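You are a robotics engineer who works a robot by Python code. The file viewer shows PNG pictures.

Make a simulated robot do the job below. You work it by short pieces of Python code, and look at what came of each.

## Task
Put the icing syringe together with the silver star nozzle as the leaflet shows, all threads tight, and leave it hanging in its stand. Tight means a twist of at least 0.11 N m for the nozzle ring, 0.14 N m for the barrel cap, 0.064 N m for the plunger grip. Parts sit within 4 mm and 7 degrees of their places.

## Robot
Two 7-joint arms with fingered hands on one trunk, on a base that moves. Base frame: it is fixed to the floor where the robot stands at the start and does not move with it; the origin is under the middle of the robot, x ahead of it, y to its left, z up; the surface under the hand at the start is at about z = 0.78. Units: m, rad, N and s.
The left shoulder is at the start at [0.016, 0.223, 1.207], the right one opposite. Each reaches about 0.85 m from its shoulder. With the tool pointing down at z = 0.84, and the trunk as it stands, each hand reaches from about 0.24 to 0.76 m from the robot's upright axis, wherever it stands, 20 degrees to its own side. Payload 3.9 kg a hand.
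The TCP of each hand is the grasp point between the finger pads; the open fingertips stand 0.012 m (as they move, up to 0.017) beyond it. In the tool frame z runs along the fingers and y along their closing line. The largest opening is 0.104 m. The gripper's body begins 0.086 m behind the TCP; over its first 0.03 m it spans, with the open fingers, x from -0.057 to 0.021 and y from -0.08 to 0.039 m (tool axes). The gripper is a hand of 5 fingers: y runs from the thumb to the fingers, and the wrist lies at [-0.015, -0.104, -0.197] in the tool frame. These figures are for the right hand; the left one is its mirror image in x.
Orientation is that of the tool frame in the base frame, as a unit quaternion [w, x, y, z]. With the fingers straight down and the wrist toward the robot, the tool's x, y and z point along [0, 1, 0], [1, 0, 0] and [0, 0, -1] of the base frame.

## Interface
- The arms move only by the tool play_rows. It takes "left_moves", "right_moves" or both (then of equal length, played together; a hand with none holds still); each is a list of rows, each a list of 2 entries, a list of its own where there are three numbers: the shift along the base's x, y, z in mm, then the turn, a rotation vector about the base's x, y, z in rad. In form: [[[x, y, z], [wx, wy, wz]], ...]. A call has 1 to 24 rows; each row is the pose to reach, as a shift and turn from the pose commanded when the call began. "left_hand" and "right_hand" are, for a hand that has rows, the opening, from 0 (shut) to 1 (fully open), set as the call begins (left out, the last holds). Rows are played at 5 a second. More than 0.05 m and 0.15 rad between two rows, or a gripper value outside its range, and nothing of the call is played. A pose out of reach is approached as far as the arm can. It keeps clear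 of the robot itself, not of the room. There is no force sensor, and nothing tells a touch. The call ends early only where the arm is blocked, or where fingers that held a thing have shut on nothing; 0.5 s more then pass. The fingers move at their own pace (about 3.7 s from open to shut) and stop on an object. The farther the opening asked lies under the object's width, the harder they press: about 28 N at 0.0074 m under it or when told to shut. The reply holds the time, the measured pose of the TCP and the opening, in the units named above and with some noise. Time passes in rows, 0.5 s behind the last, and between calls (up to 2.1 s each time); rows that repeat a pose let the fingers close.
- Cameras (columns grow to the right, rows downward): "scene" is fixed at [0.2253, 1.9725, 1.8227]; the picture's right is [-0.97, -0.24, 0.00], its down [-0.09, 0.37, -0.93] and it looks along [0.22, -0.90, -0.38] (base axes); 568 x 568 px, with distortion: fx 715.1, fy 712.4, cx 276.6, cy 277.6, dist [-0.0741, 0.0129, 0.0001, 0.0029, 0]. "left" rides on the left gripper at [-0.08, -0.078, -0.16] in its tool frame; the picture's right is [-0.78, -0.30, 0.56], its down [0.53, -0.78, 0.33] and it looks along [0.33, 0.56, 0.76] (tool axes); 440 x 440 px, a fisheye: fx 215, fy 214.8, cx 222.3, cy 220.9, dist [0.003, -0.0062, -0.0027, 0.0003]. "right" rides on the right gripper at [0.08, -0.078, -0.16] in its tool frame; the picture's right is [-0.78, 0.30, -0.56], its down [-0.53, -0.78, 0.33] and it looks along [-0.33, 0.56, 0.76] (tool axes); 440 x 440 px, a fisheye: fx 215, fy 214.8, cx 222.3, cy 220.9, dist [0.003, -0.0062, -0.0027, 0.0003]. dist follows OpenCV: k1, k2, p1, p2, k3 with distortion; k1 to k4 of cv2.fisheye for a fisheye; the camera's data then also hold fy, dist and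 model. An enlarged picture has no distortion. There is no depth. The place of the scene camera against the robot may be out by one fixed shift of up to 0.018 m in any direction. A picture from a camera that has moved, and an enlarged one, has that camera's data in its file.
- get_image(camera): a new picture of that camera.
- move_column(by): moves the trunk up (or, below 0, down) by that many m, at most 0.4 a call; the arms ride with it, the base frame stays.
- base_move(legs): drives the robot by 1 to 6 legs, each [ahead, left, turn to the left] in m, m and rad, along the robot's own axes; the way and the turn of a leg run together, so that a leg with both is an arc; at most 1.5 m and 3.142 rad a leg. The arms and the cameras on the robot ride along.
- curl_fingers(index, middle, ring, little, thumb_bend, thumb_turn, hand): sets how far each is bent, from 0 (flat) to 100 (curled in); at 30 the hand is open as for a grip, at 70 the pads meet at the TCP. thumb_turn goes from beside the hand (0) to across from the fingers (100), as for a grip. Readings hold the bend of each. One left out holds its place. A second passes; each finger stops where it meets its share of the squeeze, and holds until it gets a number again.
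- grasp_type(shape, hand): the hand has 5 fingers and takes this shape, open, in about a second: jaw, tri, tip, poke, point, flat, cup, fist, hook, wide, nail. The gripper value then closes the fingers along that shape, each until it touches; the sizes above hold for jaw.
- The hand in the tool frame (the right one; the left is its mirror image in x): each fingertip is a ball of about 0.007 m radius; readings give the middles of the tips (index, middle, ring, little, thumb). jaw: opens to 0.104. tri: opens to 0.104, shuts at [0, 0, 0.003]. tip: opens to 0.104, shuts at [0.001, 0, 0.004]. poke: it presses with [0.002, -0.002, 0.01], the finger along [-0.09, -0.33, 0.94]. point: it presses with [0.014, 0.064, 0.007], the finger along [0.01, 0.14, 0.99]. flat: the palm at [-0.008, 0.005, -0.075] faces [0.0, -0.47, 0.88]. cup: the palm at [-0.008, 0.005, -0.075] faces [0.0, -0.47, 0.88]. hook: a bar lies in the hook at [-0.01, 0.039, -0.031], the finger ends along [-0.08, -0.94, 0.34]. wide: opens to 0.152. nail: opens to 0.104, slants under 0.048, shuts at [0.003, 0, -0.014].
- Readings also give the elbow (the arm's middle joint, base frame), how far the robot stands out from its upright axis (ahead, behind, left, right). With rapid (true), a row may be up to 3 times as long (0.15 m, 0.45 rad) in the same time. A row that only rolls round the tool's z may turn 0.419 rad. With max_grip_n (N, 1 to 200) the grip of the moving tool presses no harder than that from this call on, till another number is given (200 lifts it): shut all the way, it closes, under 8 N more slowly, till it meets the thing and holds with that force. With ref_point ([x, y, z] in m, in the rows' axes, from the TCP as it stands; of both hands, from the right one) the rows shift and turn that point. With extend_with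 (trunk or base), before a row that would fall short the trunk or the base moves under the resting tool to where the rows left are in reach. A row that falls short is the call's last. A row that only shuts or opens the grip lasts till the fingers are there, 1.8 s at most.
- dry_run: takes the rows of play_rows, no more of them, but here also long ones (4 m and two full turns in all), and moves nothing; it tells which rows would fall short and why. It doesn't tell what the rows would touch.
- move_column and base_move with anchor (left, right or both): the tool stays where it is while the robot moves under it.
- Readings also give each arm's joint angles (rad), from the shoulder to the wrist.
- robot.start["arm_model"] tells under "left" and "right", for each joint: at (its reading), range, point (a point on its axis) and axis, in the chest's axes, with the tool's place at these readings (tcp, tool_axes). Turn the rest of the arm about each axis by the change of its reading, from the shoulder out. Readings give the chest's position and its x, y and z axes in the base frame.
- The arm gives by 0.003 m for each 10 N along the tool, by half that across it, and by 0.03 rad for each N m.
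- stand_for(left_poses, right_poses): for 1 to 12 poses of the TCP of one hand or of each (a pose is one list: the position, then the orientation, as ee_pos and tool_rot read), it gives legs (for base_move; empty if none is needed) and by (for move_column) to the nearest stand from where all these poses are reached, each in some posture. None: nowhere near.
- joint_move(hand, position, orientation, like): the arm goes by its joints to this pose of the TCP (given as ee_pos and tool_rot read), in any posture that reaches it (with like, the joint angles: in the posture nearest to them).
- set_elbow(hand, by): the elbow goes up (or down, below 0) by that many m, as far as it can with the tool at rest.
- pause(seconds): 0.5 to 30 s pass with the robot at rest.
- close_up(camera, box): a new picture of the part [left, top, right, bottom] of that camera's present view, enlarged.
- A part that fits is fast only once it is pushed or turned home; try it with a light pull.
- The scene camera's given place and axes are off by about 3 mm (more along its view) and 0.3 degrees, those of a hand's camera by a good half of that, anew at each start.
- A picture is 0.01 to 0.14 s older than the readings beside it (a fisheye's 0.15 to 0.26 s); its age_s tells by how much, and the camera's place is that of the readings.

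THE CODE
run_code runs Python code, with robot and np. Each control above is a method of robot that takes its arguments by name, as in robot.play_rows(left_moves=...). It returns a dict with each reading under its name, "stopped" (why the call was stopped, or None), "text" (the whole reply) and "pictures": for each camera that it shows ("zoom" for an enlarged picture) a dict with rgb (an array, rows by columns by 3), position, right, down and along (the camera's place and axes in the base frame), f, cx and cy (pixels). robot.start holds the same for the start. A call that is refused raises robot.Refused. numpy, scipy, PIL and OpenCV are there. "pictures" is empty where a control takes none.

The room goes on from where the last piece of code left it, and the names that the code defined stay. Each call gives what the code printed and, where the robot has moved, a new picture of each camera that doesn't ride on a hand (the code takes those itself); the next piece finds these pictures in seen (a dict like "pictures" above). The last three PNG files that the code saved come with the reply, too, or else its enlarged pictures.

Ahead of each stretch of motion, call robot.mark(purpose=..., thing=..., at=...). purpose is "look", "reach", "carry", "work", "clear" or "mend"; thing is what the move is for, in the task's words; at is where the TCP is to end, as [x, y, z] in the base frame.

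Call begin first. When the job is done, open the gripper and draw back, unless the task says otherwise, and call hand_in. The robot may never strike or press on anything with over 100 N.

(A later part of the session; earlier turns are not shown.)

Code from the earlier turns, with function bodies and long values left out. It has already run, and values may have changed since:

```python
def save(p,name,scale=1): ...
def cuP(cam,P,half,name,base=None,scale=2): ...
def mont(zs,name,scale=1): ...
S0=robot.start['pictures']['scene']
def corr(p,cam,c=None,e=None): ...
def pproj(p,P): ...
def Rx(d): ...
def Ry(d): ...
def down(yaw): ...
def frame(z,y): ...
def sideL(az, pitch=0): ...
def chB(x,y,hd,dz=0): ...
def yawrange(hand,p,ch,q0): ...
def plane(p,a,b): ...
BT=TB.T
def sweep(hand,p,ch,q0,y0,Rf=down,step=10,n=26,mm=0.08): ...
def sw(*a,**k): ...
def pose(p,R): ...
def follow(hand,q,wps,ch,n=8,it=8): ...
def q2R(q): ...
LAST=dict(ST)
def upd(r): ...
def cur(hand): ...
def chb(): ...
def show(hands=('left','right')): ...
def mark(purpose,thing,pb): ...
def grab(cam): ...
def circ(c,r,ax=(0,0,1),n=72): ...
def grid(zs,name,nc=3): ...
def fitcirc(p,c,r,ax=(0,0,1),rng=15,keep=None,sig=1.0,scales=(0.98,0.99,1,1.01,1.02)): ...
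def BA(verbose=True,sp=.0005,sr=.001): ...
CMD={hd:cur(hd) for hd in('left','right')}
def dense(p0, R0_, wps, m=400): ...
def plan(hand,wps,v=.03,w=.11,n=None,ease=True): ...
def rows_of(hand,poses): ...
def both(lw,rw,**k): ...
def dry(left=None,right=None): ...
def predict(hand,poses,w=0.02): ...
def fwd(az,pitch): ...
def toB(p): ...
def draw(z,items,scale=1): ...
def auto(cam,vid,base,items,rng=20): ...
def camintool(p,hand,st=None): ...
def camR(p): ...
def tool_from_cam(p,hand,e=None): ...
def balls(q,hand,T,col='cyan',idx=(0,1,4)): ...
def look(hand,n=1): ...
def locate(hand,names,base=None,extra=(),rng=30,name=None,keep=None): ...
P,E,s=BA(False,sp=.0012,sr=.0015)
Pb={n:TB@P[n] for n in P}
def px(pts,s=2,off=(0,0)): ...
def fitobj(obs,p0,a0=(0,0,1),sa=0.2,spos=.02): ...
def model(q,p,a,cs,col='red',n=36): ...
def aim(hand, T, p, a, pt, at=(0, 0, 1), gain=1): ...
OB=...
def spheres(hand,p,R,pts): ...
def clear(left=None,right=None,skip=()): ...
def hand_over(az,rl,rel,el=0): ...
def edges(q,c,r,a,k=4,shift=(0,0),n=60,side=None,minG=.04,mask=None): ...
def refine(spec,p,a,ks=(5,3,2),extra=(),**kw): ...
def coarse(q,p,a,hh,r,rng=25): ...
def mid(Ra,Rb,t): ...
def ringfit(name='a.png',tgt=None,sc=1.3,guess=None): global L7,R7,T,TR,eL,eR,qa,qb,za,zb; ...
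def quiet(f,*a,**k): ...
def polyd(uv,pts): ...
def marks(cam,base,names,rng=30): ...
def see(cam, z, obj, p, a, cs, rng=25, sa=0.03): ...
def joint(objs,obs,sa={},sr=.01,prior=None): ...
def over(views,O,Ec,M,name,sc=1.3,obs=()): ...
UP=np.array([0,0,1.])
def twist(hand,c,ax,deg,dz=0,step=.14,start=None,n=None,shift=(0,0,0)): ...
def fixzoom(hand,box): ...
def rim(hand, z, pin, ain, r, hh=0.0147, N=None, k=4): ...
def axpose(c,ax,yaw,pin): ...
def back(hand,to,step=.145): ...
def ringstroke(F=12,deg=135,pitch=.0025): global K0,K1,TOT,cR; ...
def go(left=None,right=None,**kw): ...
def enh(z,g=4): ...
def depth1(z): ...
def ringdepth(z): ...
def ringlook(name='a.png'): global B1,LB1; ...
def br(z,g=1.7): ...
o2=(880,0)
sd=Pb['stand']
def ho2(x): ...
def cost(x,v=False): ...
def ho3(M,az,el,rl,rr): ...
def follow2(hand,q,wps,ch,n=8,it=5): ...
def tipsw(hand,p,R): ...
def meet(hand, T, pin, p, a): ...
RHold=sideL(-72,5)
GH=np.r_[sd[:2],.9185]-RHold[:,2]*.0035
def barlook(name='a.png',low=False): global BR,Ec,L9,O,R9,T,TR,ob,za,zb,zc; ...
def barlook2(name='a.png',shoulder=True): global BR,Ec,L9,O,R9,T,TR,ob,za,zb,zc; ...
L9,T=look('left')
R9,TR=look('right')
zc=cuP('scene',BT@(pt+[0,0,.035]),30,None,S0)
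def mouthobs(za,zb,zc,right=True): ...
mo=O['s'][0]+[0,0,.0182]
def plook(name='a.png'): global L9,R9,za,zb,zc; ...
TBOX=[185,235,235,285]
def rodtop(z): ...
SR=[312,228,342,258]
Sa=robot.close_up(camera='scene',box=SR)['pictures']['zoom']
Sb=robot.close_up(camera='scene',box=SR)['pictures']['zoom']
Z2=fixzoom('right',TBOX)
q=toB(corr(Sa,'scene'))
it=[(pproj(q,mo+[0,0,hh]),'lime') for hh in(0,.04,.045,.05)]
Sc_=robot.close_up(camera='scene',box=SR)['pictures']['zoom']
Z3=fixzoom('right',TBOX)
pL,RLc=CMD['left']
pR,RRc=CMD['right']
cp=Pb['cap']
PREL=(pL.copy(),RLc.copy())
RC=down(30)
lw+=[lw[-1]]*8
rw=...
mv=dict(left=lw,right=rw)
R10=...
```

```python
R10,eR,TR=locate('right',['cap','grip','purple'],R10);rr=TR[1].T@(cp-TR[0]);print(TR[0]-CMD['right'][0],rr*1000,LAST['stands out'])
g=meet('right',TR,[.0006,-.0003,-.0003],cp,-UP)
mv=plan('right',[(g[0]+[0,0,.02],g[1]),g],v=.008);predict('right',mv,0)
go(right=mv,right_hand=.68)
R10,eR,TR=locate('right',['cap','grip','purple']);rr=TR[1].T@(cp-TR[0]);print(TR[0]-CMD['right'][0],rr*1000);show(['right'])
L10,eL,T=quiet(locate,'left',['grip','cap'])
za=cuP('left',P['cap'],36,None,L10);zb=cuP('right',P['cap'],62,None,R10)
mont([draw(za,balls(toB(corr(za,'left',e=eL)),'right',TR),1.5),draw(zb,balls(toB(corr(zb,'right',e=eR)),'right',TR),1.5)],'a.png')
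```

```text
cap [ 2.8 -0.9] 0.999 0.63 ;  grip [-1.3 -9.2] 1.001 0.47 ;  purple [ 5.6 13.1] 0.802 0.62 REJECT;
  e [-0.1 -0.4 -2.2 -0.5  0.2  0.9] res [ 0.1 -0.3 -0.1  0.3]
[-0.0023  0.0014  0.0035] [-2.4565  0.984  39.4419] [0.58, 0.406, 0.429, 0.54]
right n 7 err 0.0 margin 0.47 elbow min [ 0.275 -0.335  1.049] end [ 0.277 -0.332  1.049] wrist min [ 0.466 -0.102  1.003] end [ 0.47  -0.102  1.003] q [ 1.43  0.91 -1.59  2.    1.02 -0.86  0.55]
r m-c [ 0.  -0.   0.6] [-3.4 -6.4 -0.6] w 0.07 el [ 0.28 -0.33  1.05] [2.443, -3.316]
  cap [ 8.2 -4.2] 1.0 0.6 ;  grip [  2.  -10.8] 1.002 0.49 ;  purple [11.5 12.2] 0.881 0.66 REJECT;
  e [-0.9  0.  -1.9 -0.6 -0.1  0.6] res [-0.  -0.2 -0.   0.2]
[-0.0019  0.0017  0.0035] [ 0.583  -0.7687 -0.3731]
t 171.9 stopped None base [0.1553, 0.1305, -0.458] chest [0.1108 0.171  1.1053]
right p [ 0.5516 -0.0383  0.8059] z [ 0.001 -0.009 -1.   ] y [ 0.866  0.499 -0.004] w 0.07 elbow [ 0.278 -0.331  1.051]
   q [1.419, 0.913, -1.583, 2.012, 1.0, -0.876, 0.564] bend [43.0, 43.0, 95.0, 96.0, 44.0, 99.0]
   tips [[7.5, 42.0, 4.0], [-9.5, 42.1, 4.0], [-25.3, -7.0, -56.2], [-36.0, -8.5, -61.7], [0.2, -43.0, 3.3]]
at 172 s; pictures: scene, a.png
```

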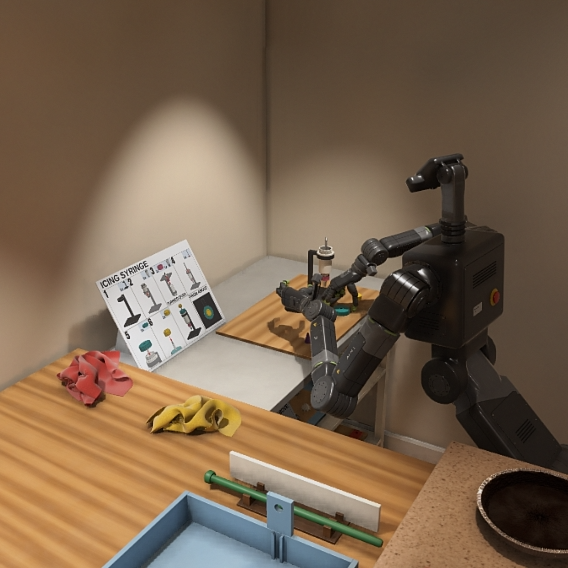

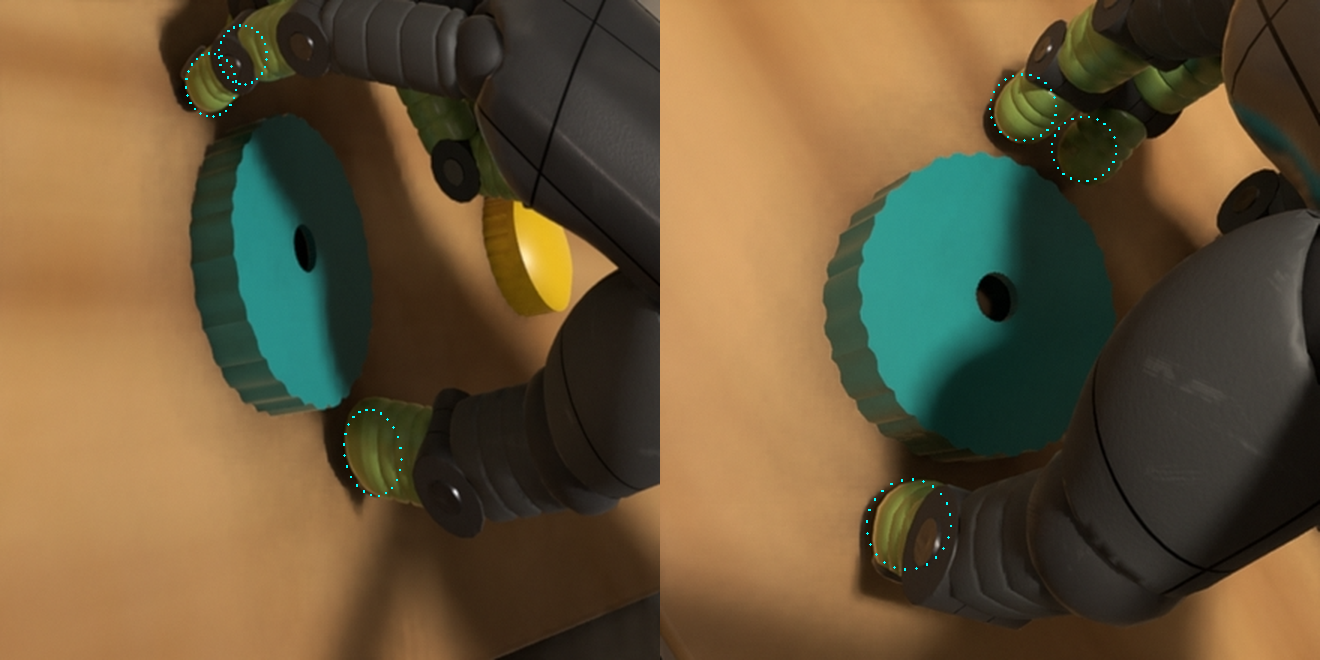

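```python
g=(CMD['right'][0]+TR[1]@[.0004,-.0003,.0005],CMD['right'][1])
go(right=[g]*5,right_hand=0,max_grip_n=10);show(['right'])
OB.pop('cap',None)
pL,RLc=CMD['left'];pR,RRc=CMD['right'];RS=down(85)
rw=plan('right',[(pR+[0,0,.10],RRc),(pR+[.01,0,.25],down(45)),(np.r_[sd[:2],1.075],RS),(np.r_[sd[:2],1.04],RS)],n=22)
lw=[(pL,RLc)]*9+plan('left',[(PREL[0]+[-.005,.02,0],RLc),(GH-RHold[:,2]*.025,RHold)],n=13)
mv=dict(left=lw,right=rw);clear(**mv);predict('right',rw,0)
print([(round(np.linalg.norm(p[:2]-sd[:2])*1000),round((p[2]-.014)*1000)) for p,R in rw])
tw=twist('right',np.r_[sd[:2],.985],UP,-180,start=(np.r_[sd[:2],.985],RS));predict('right',rw+tw,0);dry(**mv);dry(right=rw+tw)
```

```text
r m-c [-1.   0.8  0.5] [-3.4 -6.4 -0.6] w 0.0499 el [ 0.27 -0.33  1.05] [2.443, -3.316]
t 174.3 stopped None base [0.1553, 0.1305, -0.458] chest [0.1109 0.1711 1.1053]
right p [ 0.5502 -0.0373  0.8053] z [ 0.001 -0.009 -1.   ] y [ 0.866  0.499 -0.004] w 0.0499 elbow [ 0.274 -0.333  1.047]
   q [1.417, 0.915, -1.583, 2.018, 0.997, -0.878, 0.567] bend [51.0, 52.0, 100.0, 100.0, 51.0, 100.0]
   tips [[9.2, 31.9, 4.3], [-7.7, 30.2, 3.2], [-25.4, -5.9, -64.2], [-37.0, -6.4, -68.8], [-0.8, -33.1, 2.7]]
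{'l:table': (43, 13, 13), 'l:stand': (32, 3, 21), 'l:post': (54, 3, 21), 'l:blue': (45, 6, 16), 'l:purple': (46, 6, 9), 'l:hung': (39, 3, 21), 'l:body': (33, 10, 21), 'r:wall': (19, 11, 4), 'r:table': (38, 3, 0), 'r:stand': (37, 2, 3), 'r:hung': (38, 2, 4), 'r:rod': (52, 10, 21), 'r:body': (44, 2, 3)}
   left n 22 err/margin/travel [0.    0.175 1.143] q [ 0.5  -0.23 -0.66  1.56 -0.45 -0.57  2.  ]
   right n 22 err/margin/travel [0.    0.268 2.873] q [ 1.76  0.51 -1.19  0.84  1.97 -1.73 -1.18]
right n 22 err 0.0 margin 0.29 elbow min [ 0.276 -0.336  1.051] end [ 0.374 -0.246  1.141] wrist min [ 0.469 -0.227  1.012] end [ 0.661 -0.227  1.237] q [ 1.79  0.52 -1.26  0.84  2.03 -1.71 -1.19]
[(133, 800), (133, 818), (133, 839), (133, 860), (132, 881), (132, 902), (131, 923), (130, 944), (129, 964), (127, 985), (121, 1005), (112, 1023), (101, 1035), (89, 1043), (76, 1048), (62, 1051), (49, 1053), (35, 1053), (21, 1051), (7, 1045), (1, 1032), (0, 1026)]
right n 46 err 0.0071 margin 0.0 elbow min [ 0.276 -0.336  1.051] end [ 0.402 -0.191  1.17 ] wrist min [ 0.469 -0.227  1.012] end [ 0.649 -0.016  1.182] q [ 1.9   0.33 -1.7   1.19  1.29 -2.01  2.21]
dry: ['every row is in reach']
dry: ['every row is in reach']
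at 174 s; pictures: scene
```

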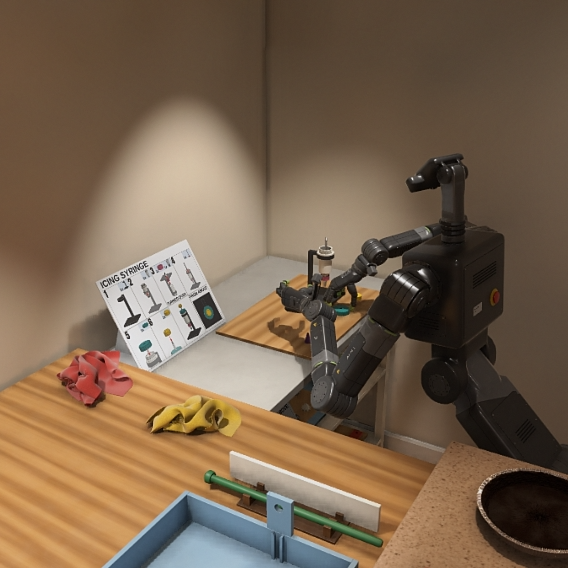

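```python
mark('carry','barrel cap',np.r_[sd[:2],.985])
go(**mv)
CR=.0282
CIN=(np.array([.0005,-.0008,-.001]),np.array([0,0,1.]));rodp=np.r_[mo[:2],1.0178]
def caplook(name='a.png'):
    global L9,R9,T,TR,za,zb,zc
    L9,T=look('left');R9,TR=look('right');c=TR[0]+TR[1]@CIN[0]
    m_=(c+sd)/2
    za=cuP('left',BT@m_,62,None,L9);zb=cuP('right',BT@(c-[0,0,.02]),58,None,R9);zc=cuP('scene',BT@m_,20,None,S0)
    if name: mont([za,zb],name,2);save(zc,'b.png',2)
caplook()
```

```text
l m-c [ 0.2  1.3 -1.3] [-2.7  4.6 -2.7] w 0.0569 el [0.35 0.32 0.83] [0.524, -1.047]
r m-c [ 0.1 -0.2  0.8] [ 6.2 -1.4 -6.1] w 0.0494 el [ 0.38 -0.25  1.14] [3.665, -0.349]
at 179 s; pictures: scene, a.png, b.png
```

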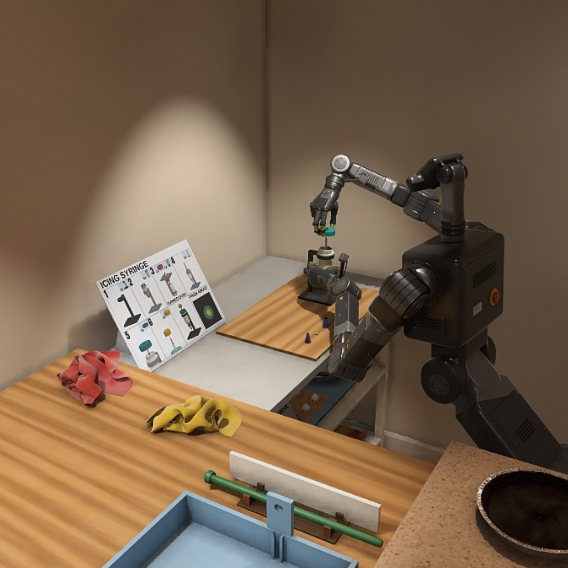

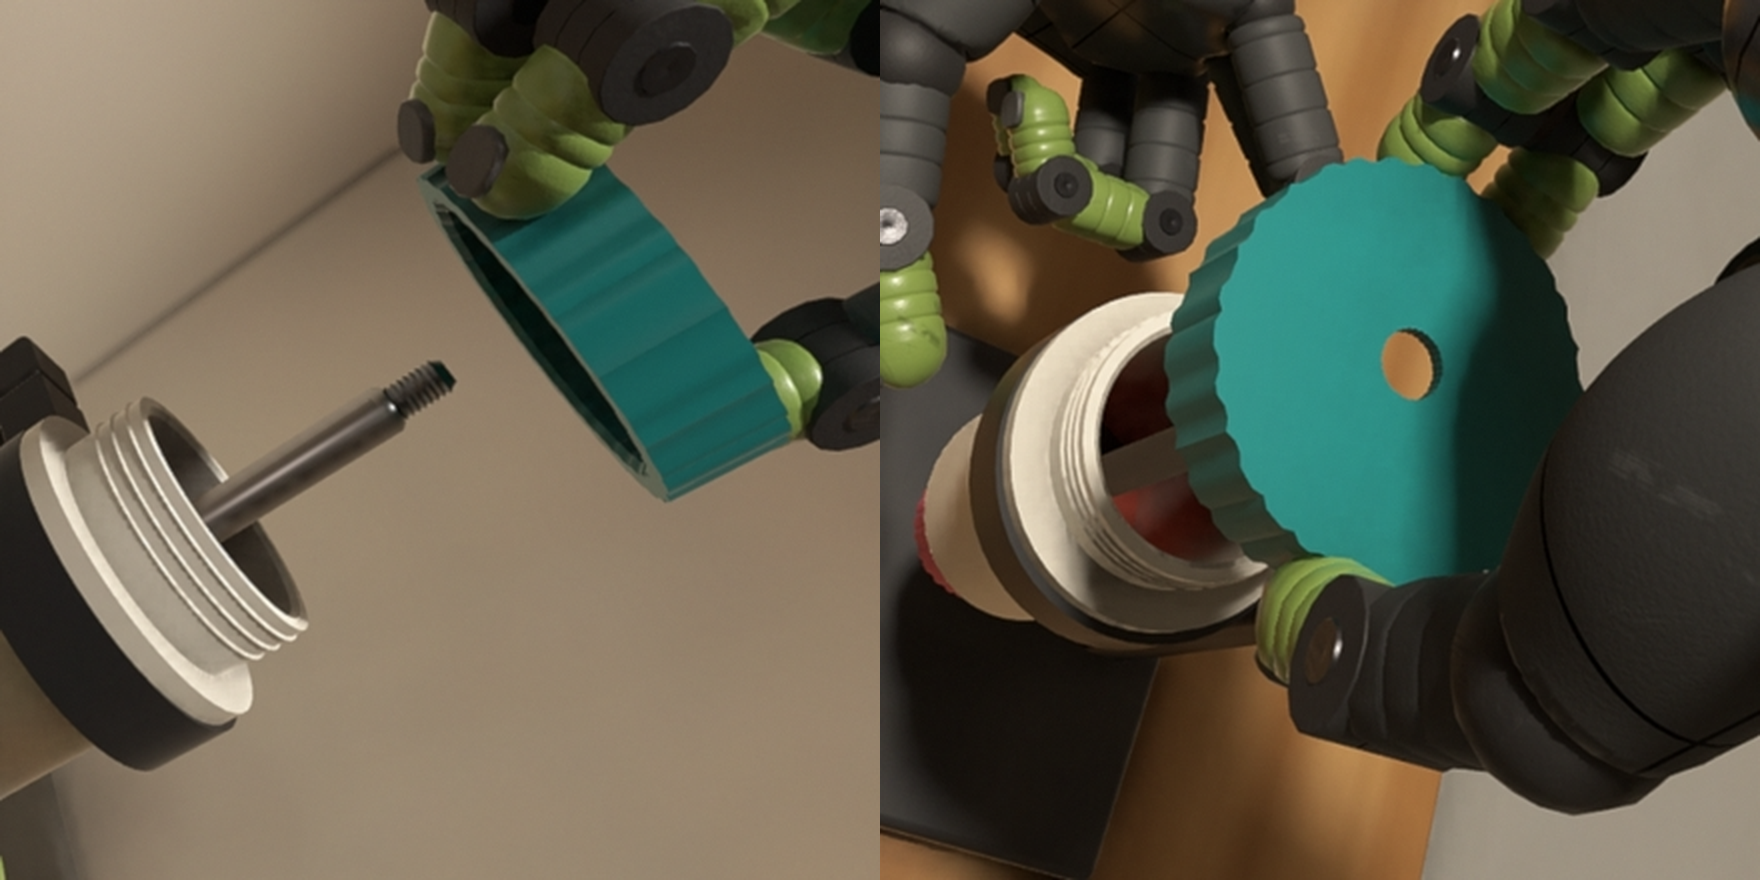

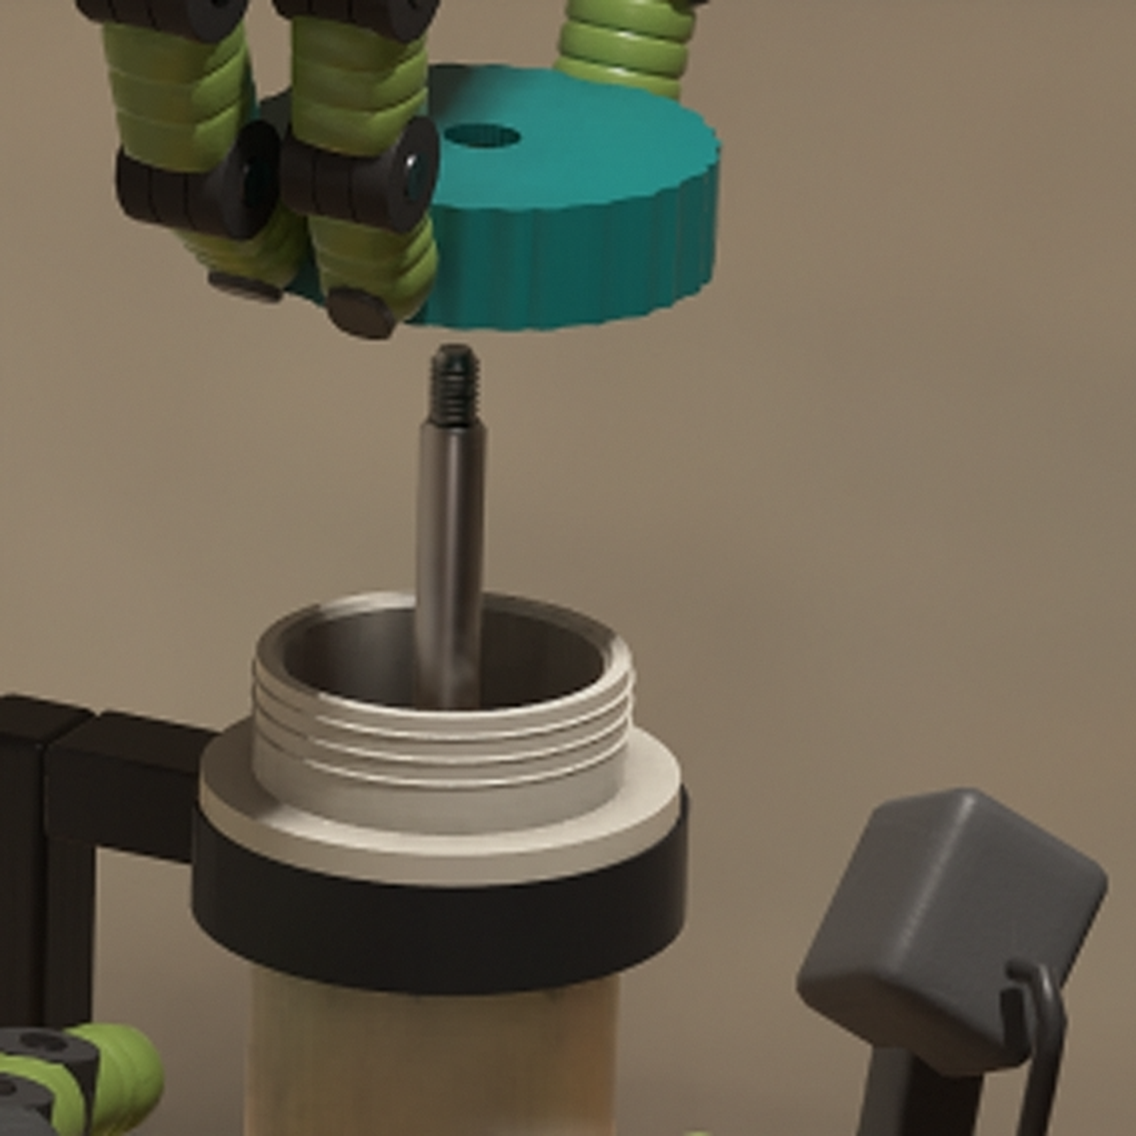

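```python
sp=np.array([.6543,-.1205,.9598])
def stobs(right=True,bore=True):
    o=see('left',za,'s',sp,UP,[(0,.0289,1),(-.0138,.0297,1)],rng=20,sa=.003)+see('scene',zc,'s',sp,UP,[(0,.0289,1),(-.0138,.0297,1)],rng=6,sa=.003)
    if right: o+=see('right',zb,'s',sp,UP,[(0,.0289,1)],rng=25,sa=.003)
    return o
cg=TR[0]+TR[1]@CIN[0]
ob=marks('left',L9,['grip'])+stobs()
ob+=see('right',zb,'c',cg,-UP,[(0,CR),(.0149,CR,1),(0,.0046)])+see('scene',zc,'c',cg,-UP,[(0,.0046),(0,CR),(.0149,CR,1)],rng=15)+see('left',za,'c',cg,-UP,[(.0149,CR,-1),(0,CR,1)],rng=15)
ob+=[('left',za,'r',0,0,px([447,371])),('scene',zc,'r',0,0,px([456,348]))]
O,Ec=joint({'s':(sp,UP),'c':(cg,-UP),'r':(rodp,UP)},ob,sr=.006,sa={'s':.003},prior=lambda O:(O['r'][0]-O['s'][0])[:2]/.0005)
MS=[(0,.0289),(-.0138,.0297),(.0183,.0223)];MC=[(0,CR),(.0149,CR),(0,.0046)]
over([('left',za),('right',zb),('scene',zc)],O,Ec,{'s':MS,'c':MC,'r':[(0,.002)]},'a.png',1.3)
TR=tool_from_cam(R9,'right',Ec['right']);T=tool_from_cam(L9,'left',Ec['left']);print('cap-rod',(O['c'][0]-O['r'][0])*1000,'in R',TR[1].T@(O['c'][0]-TR[0])*1000,TR[1].T@O['c'][1],'barrel in L',T[1].T@(np.r_[O['s'][0][:2],.9185]-T[0])*1000)
```

```text
s [ 0.6549 -0.1207  0.9594] [0.    0.002 1.   ]
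c [ 0.6525 -0.1227  1.0441] [ 0.011  0.017 -1.   ]
r [ 0.6547 -0.1207  1.0174] [-0.  0.  1.]
  rad {'c4.6': 4.6, 'c28.2': 28.15, 's28.9': 29.06, 's29.7': 29.68} {'left': [2.2, -0.5, 0.7, -0.4, -1.2, -0.3], 'right': [1.5, 1.1, -2.5, -0.6, -11.2, 0.5], 'scene': [-0.0, 0.0, -0.0, -0.0, -0.0, 0.0]}
  rms [('l', 'grip', 0.1), ('l', 's', 0.4), ('l', 's', 0.3), ('s', 's', 0.2), ('s', 's', 0.4), ('r', 's', 1.3), ('r', 'c', 0.7), ('r', 'c', 0.8), ('r', 'c', 0.3), ('s', 'c', 0.2), ('s', 'c', 0.5), ('s', 'c', 0.6), ('l', 'c', 0.7), ('l', 'c', 5.0), ('l', 'r', 2.8), ('s', 'r', 1.5)]
cap-rod [-2.1439 -1.9179 26.747 ] in R [ 0.1548  0.4822 -1.2226] [-0.0175  0.0165  0.9997] barrel in L [-0.3916 -1.3169 26.4844]
at 179 s; pictures: a.png
```

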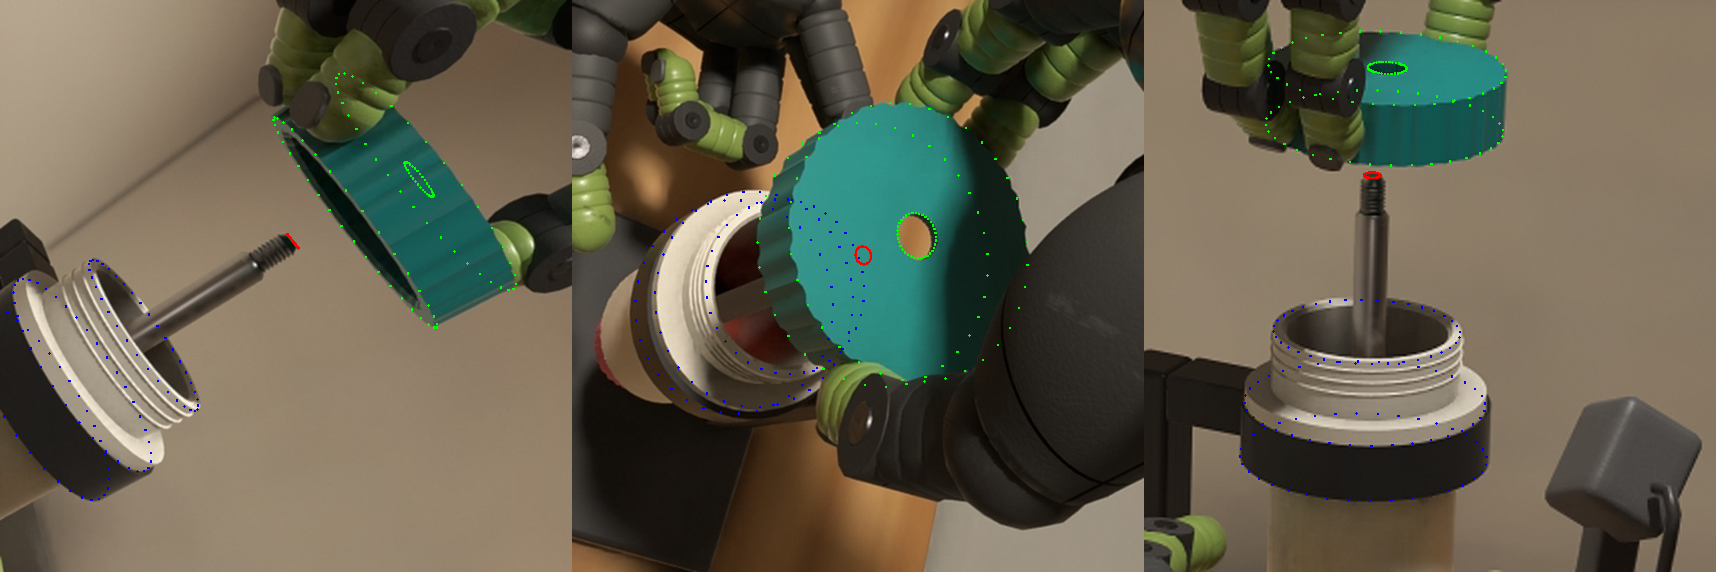

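```python
cg,ca=O['c'];CIN=(TR[1].T@(cg-TR[0]),TR[1].T@ca);rodp=O['r'][0];sp=O['s'][0]
g1=aim('right',TR,cg,-ca,rodp+[0,0,.014],gain=.8);g2=aim('right',TR,cg,-ca,rodp+[0,0,-.003],gain=.8)
gl=(CMD['left'][0]+T[1]@[-.0002,-.0004,.0243],CMD['left'][1])
go(**both([gl],[g1,(g1[0]-[0,0,.005],g1[1]),g2],v=.005))
caplook();show(['left'])
```

```text
l m-c [-0.3  1.4  0.2] [-2.7  4.6 -2.7] w 0.0569 el [0.4  0.32 0.86] [0.698, -2.269]
r m-c [-1.7 -1.1  0.1] [ 7.5 -7.4 -6.1] w 0.0494 el [ 0.37 -0.26  1.13] [3.665, -0.349]
t 182.0 stopped None base [0.1553, 0.1305, -0.458] chest [0.113  0.1709 1.1052]
left p [ 0.6531 -0.1159  0.9193] z [ 0.305 -0.949 -0.086] y [ 0.952  0.306 -0.005] w 0.0569 elbow [0.398 0.324 0.857]
   q [0.819, -0.023, -1.07, 1.477, -0.552, -0.757, 2.628] bend [48.0, 48.0, 95.0, 96.0, 49.0, 100.0]
   tips [[-9.3, 36.4, 4.0], [8.9, 36.4, 2.7], [25.0, -7.9, -55.1], [35.5, -8.6, -62.3], [0.0, -37.6, 2.8]]
at 182 s; pictures: scene, a.png, b.png
```

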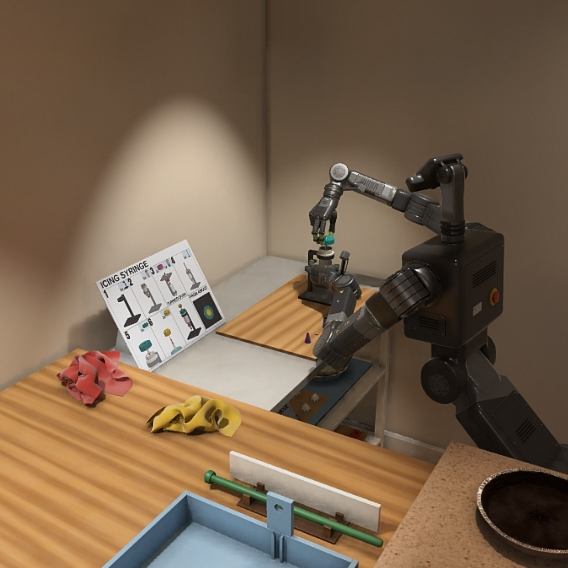

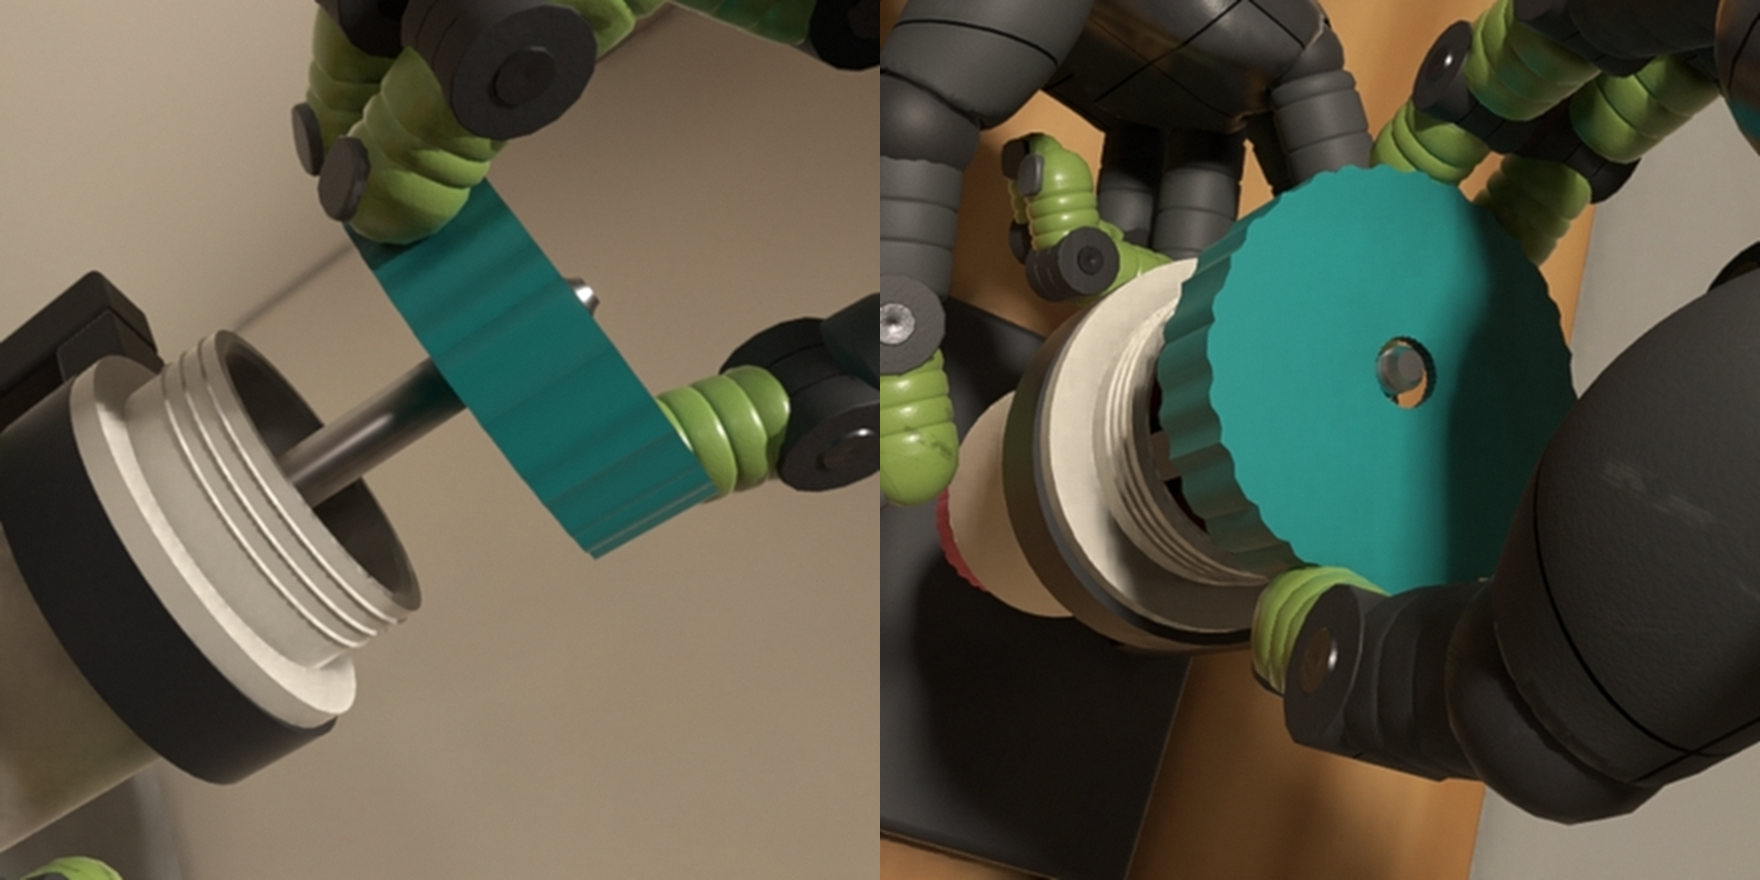

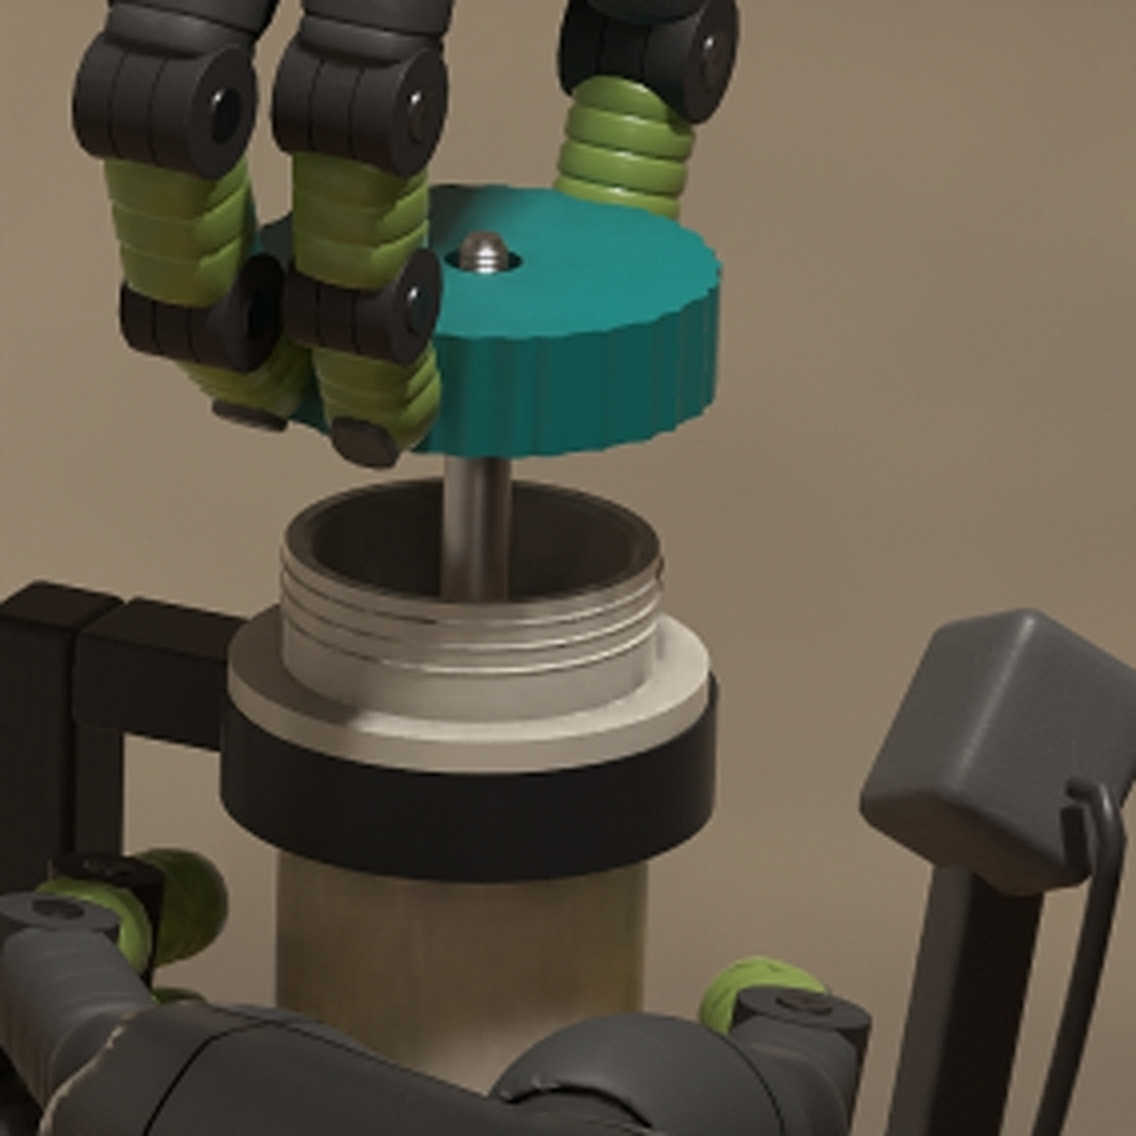

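```python
cg=TR[0]+TR[1]@CIN[0]
ob=marks('left',L9,['grip'])+stobs(False)+[('right',zb,'s',.0038,.0289,px([(1150,275),(1090,330),(1050,420),(1058,505),(1100,580),(1160,622),(1225,628)],off=o2))]
ob+=see('right',zb,'c',cg,-UP,[(0,CR),(.0149,CR,1)])+see('scene',zc,'c',cg,-UP,[(0,CR),(.0149,CR,1)],rng=15)+see('left',za,'c',cg,-UP,[(.0149,CR,1),(0,CR,1)],rng=15)
ob+=[('left',za,'r',0,0,px([593,292])),('scene',zc,'r',0,0,px([484,235])),('right',zb,'r',0,0,px([1408,365],off=o2)),('right',zb,'c',0,0,px([1407,372],off=o2)),('scene',zc,'c',0,0,px([483.5,261]))]
O,Ec=joint({'s':(sp,UP),'c':(cg,-UP),'r':(rodp,UP)},ob,sr=.006,sa={'s':.003},prior=lambda O:(O['r'][0]-O['s'][0])[:2]/.001)
over([('left',za),('right',zb),('scene',zc)],O,Ec,{'s':MS,'c':MC,'r':[(0,.002)]},'a.png',1.3)
TR=tool_from_cam(R9,'right',Ec['right']);T=tool_from_cam(L9,'left',Ec['left']);print('cap-rod',(O['c'][0]-O['r'][0])*1000,'cap-barrel',(O['c'][0]-O['s'][0])*1000,'in R',TR[1].T@(O['c'][0]-TR[0])*1000,TR[1].T@O['c'][1],'barrel in L',T[1].T@(np.r_[O['s'][0][:2],.9185]-T[0])*1000)
```

```text
s [ 0.6545 -0.1207  0.9595] [0. 0. 1.]
c [ 0.6538 -0.1197  1.0148] [ 0.004  0.012 -1.   ]
r [ 0.653  -0.1199  1.0173] [-0.  0.  1.]
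  rad {'c28.2': 28.2, 's28.9': 29.1, 's29.7': 29.7} {'left': [2.7, 0.3, 0.9, -0.1, 0.6, -1.3], 'right': [0.2, -0.1, -2.6, -0.2, 0.2, -0.3], 'scene': [0.1, -0.0, -0.0, -0.0, 0.0, 0.0]}
  rms [('l', 'grip', 0.1), ('l', 's', 0.5), ('l', 's', 0.3), ('s', 's', 0.3), ('s', 's', 0.3), ('r', 's', 2.0), ('r', 'c', 0.6), ('r', 'c', 0.9), ('s', 'c', 0.4), ('s', 'c', 0.6), ('l', 'c', 0.7), ('l', 'c', 0.5), ('l', 'r', 0.8), ('s', 'r', 5.9), ('r', 'r', 1.0), ('r', 'c', 2.4), ('s', 'c', 0.8)]
cap-rod [ 0.7755  0.228  -2.506 ] cap-barrel [-0.7099  1.0797 55.3364] in R [ 0.0227  0.5969 -1.1663] [-0.0023  0.0158  0.9999] barrel in L [ 0.3729 -1.0357  2.4578]
at 182 s; pictures: a.png
```

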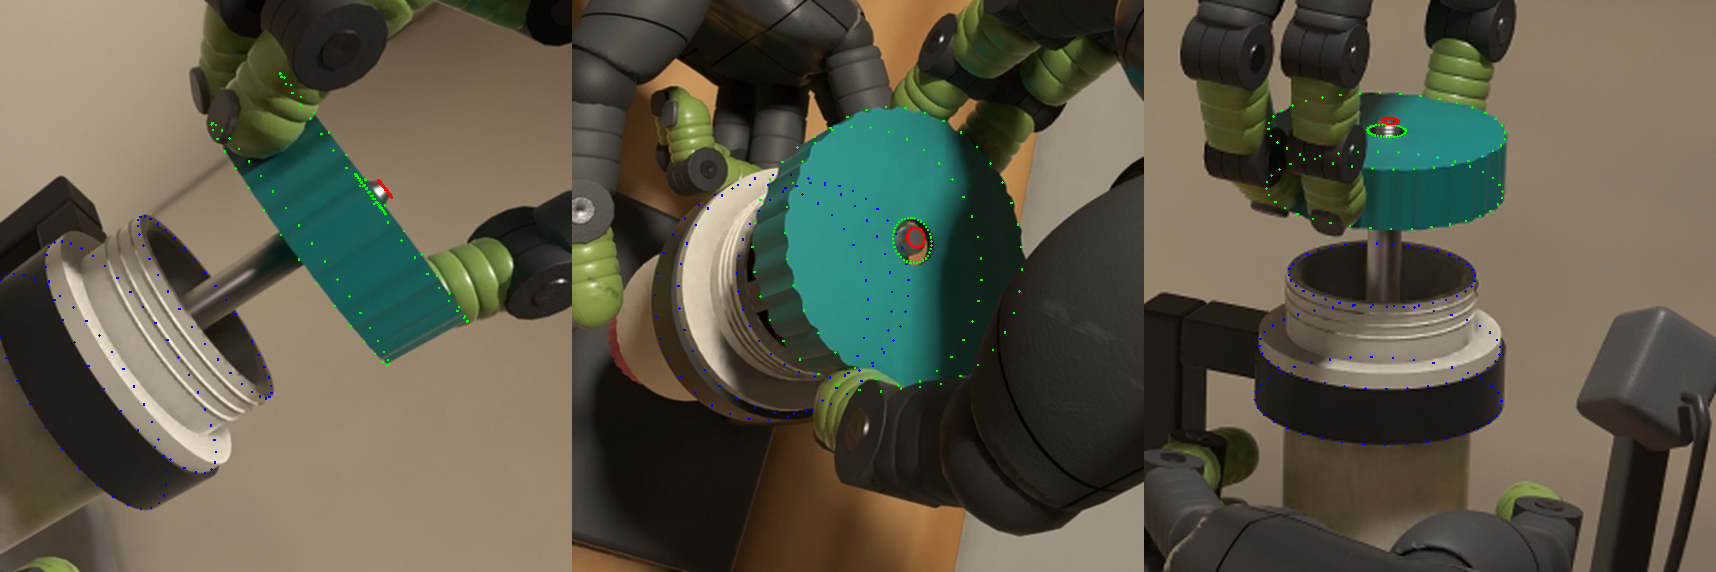

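```python
cg,ca=O['c'];CIN=(TR[1].T@(cg-TR[0]),TR[1].T@ca);sp=O['s'][0]
CBOX=[160,210,260,310]
K0=fixzoom('right',CBOX);p0,R0c=CMD['right']
go(right=plan('right',[(p0+[-.0003,.0003,-.002],None),(p0+[-.0003,.0003,-.010],None),(p0+[.0005,-.0009,-.020],None)],v=.0028))
K1=fixzoom('right',CBOX);rim('right',K0,*CIN,CR,.0149);rim('right',K1,*CIN,CR,.0149)
def capfit(name='a.png',rightobs=True):
    global O,Ec,TR,T,CIN
    caplook(None);cg=TR[0]+TR[1]@CIN[0]
    ob=marks('left',L9,['grip'])+stobs(False)
    if rightobs: ob+=see('right',zb,'s',sp,UP,[(-.0138,.0297,1),(-.0666,.0225,1)],rng=14,sa=.003)
    ob+=see('right',zb,'c',cg,-UP,[(0,CR),(.0149,CR,1)])+see('scene',zc,'c',cg,-UP,[(0,CR),(.0149,CR,1)],rng=15)+see('left',za,'c',cg,-UP,[(0,CR),(.0149,CR,1)],rng=15)
    O,Ec=joint({'s':(sp,UP),'c':(cg,-UP)},ob,sr=.005,sa={'s':.003})
    over([('left',za),('right',zb),('scene',zc)],O,Ec,{'s':MS[:2],'c':MC},name,1.2)
    TR=tool_from_cam(R9,'right',Ec['right']);T=tool_from_cam(L9,'left',Ec['left']);print('cap-barrel',(O['c'][0]-O['s'][0])*1000,'in R',TR[1].T@(O['c'][0]-TR[0])*1000,TR[1].T@O['c'][1],'barrel in L',T[1].T@(np.r_[O['s'][0][:2],.9185]-T[0])*1000)
capfit()
```

```text
r m-c [-1.4  1.3  0.8] [ 9.5 -7.2 -6.1] w 0.0494 el [ 0.37 -0.26  1.11] [3.84, -0.524]
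knurl N 30 phase 2.02 amp 0.181 in tool [-0.   0.7 -1. ] [-0.002  0.025  1.   ]
knurl N 30 phase 1.81 amp 0.186 in tool [-0.1  0.7 -0.8] [-0.001  0.027  1.   ]
s [ 0.6554 -0.1217  0.9591] [ 0.002 -0.004  1.   ]
c [ 0.6544 -0.1195  0.9956] [ 0.003  0.01  -1.   ]
  rad {'c28.2': 28.24, 's22.5': 22.42, 's28.9': 29.14, 's29.7': 29.83} {'left': [2.8, 0.1, 0.6, -0.3, 0.1, -1.0], 'right': [-1.8, 0.3, -1.8, -3.6, -0.6, -0.9], 'scene': [-0.1, -0.1, 0.0, 0.0, -0.0, 0.0]}
  rms [('l', 'grip', 0.1), ('l', 's', 0.5), ('l', 's', 0.2), ('s', 's', 0.3), ('s', 's', 0.3), ('r', 's', 0.6), ('r', 's', 0.5), ('r', 'c', 0.6), ('r', 'c', 0.6), ('s', 'c', 0.4), ('s', 'c', 0.8), ('l', 'c', 0.3), ('l', 'c', 0.4)]
cap-barrel [-1.03    2.1715 36.4484] in R [ 0.0663  0.4867 -1.3426] [-0.0018  0.0155  0.9999] barrel in L [ 0.4821 -0.4735  3.8568]
at 184 s; pictures: scene, a.png
```

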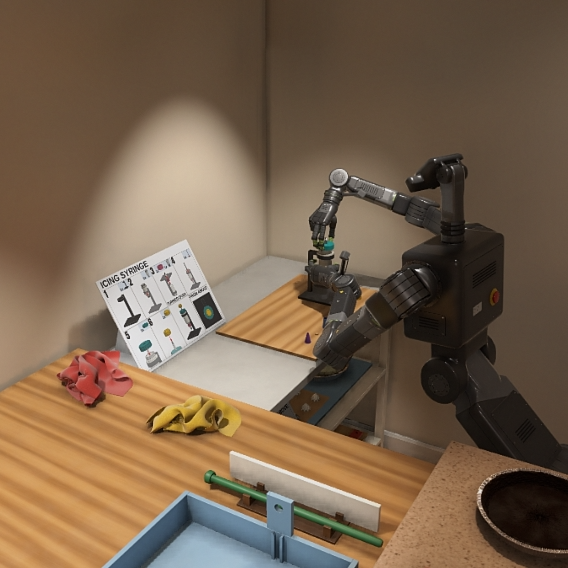

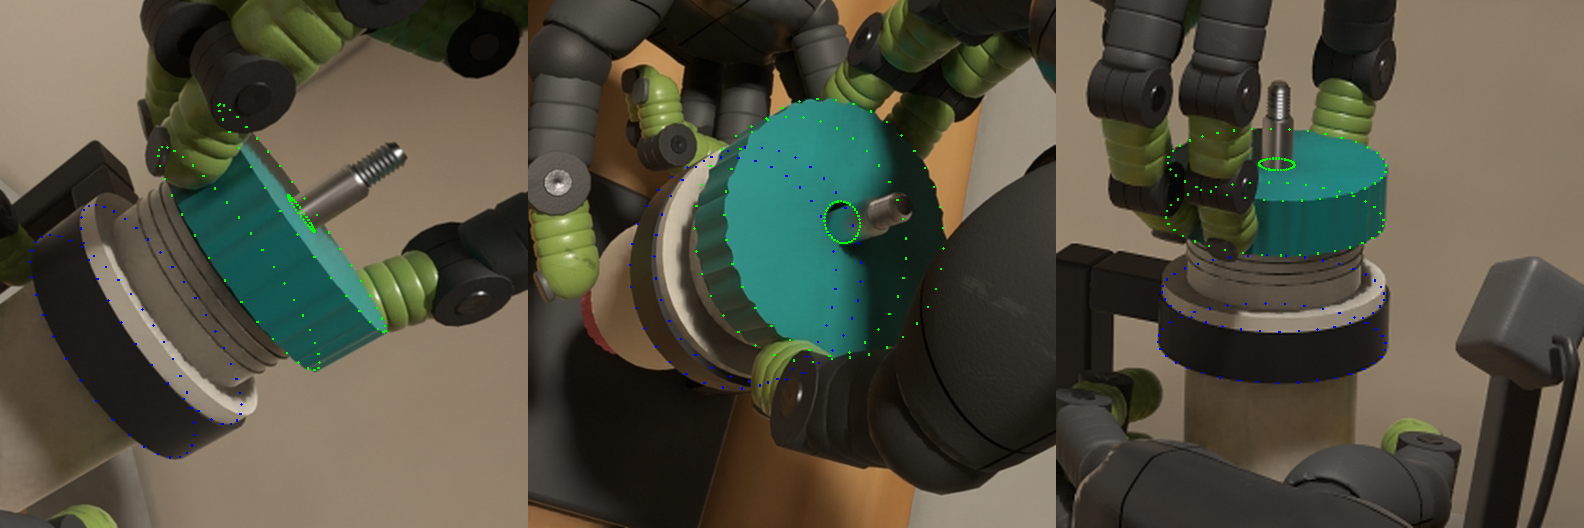

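```python
mark('reach','barrel',CMD['left'][0])
g=(CMD['left'][0]+T[1]@[0,.001,.0003],CMD['left'][1])
go(left=[g]*5,left_hand=0,max_grip_n=26);show(['left'])
caplook()
```

```text
l m-c [-1.1 -0.3 -0.4] [-2.7  4.6 -2.7] w 0.0352 el [0.4  0.32 0.86] [0.698, -2.269]
t 186.2 stopped None base [0.1552, 0.1305, -0.458] chest [0.1129 0.1706 1.1052]
left p [ 0.6533 -0.1176  0.9186] z [ 0.305 -0.949 -0.086] y [ 0.952  0.306 -0.005] w 0.0352 elbow [0.402 0.32  0.863]
   q [0.82, -0.024, -1.068, 1.471, -0.552, -0.754, 2.628] bend [55.0, 55.0, 100.0, 100.0, 56.0, 100.0]
   tips [[-8.9, 26.1, 4.0], [9.0, 27.6, 2.8], [24.8, -7.8, -63.2], [36.0, -8.5, -68.5], [-0.5, -26.5, 2.2]]
at 186 s; pictures: scene, a.png, b.png
```

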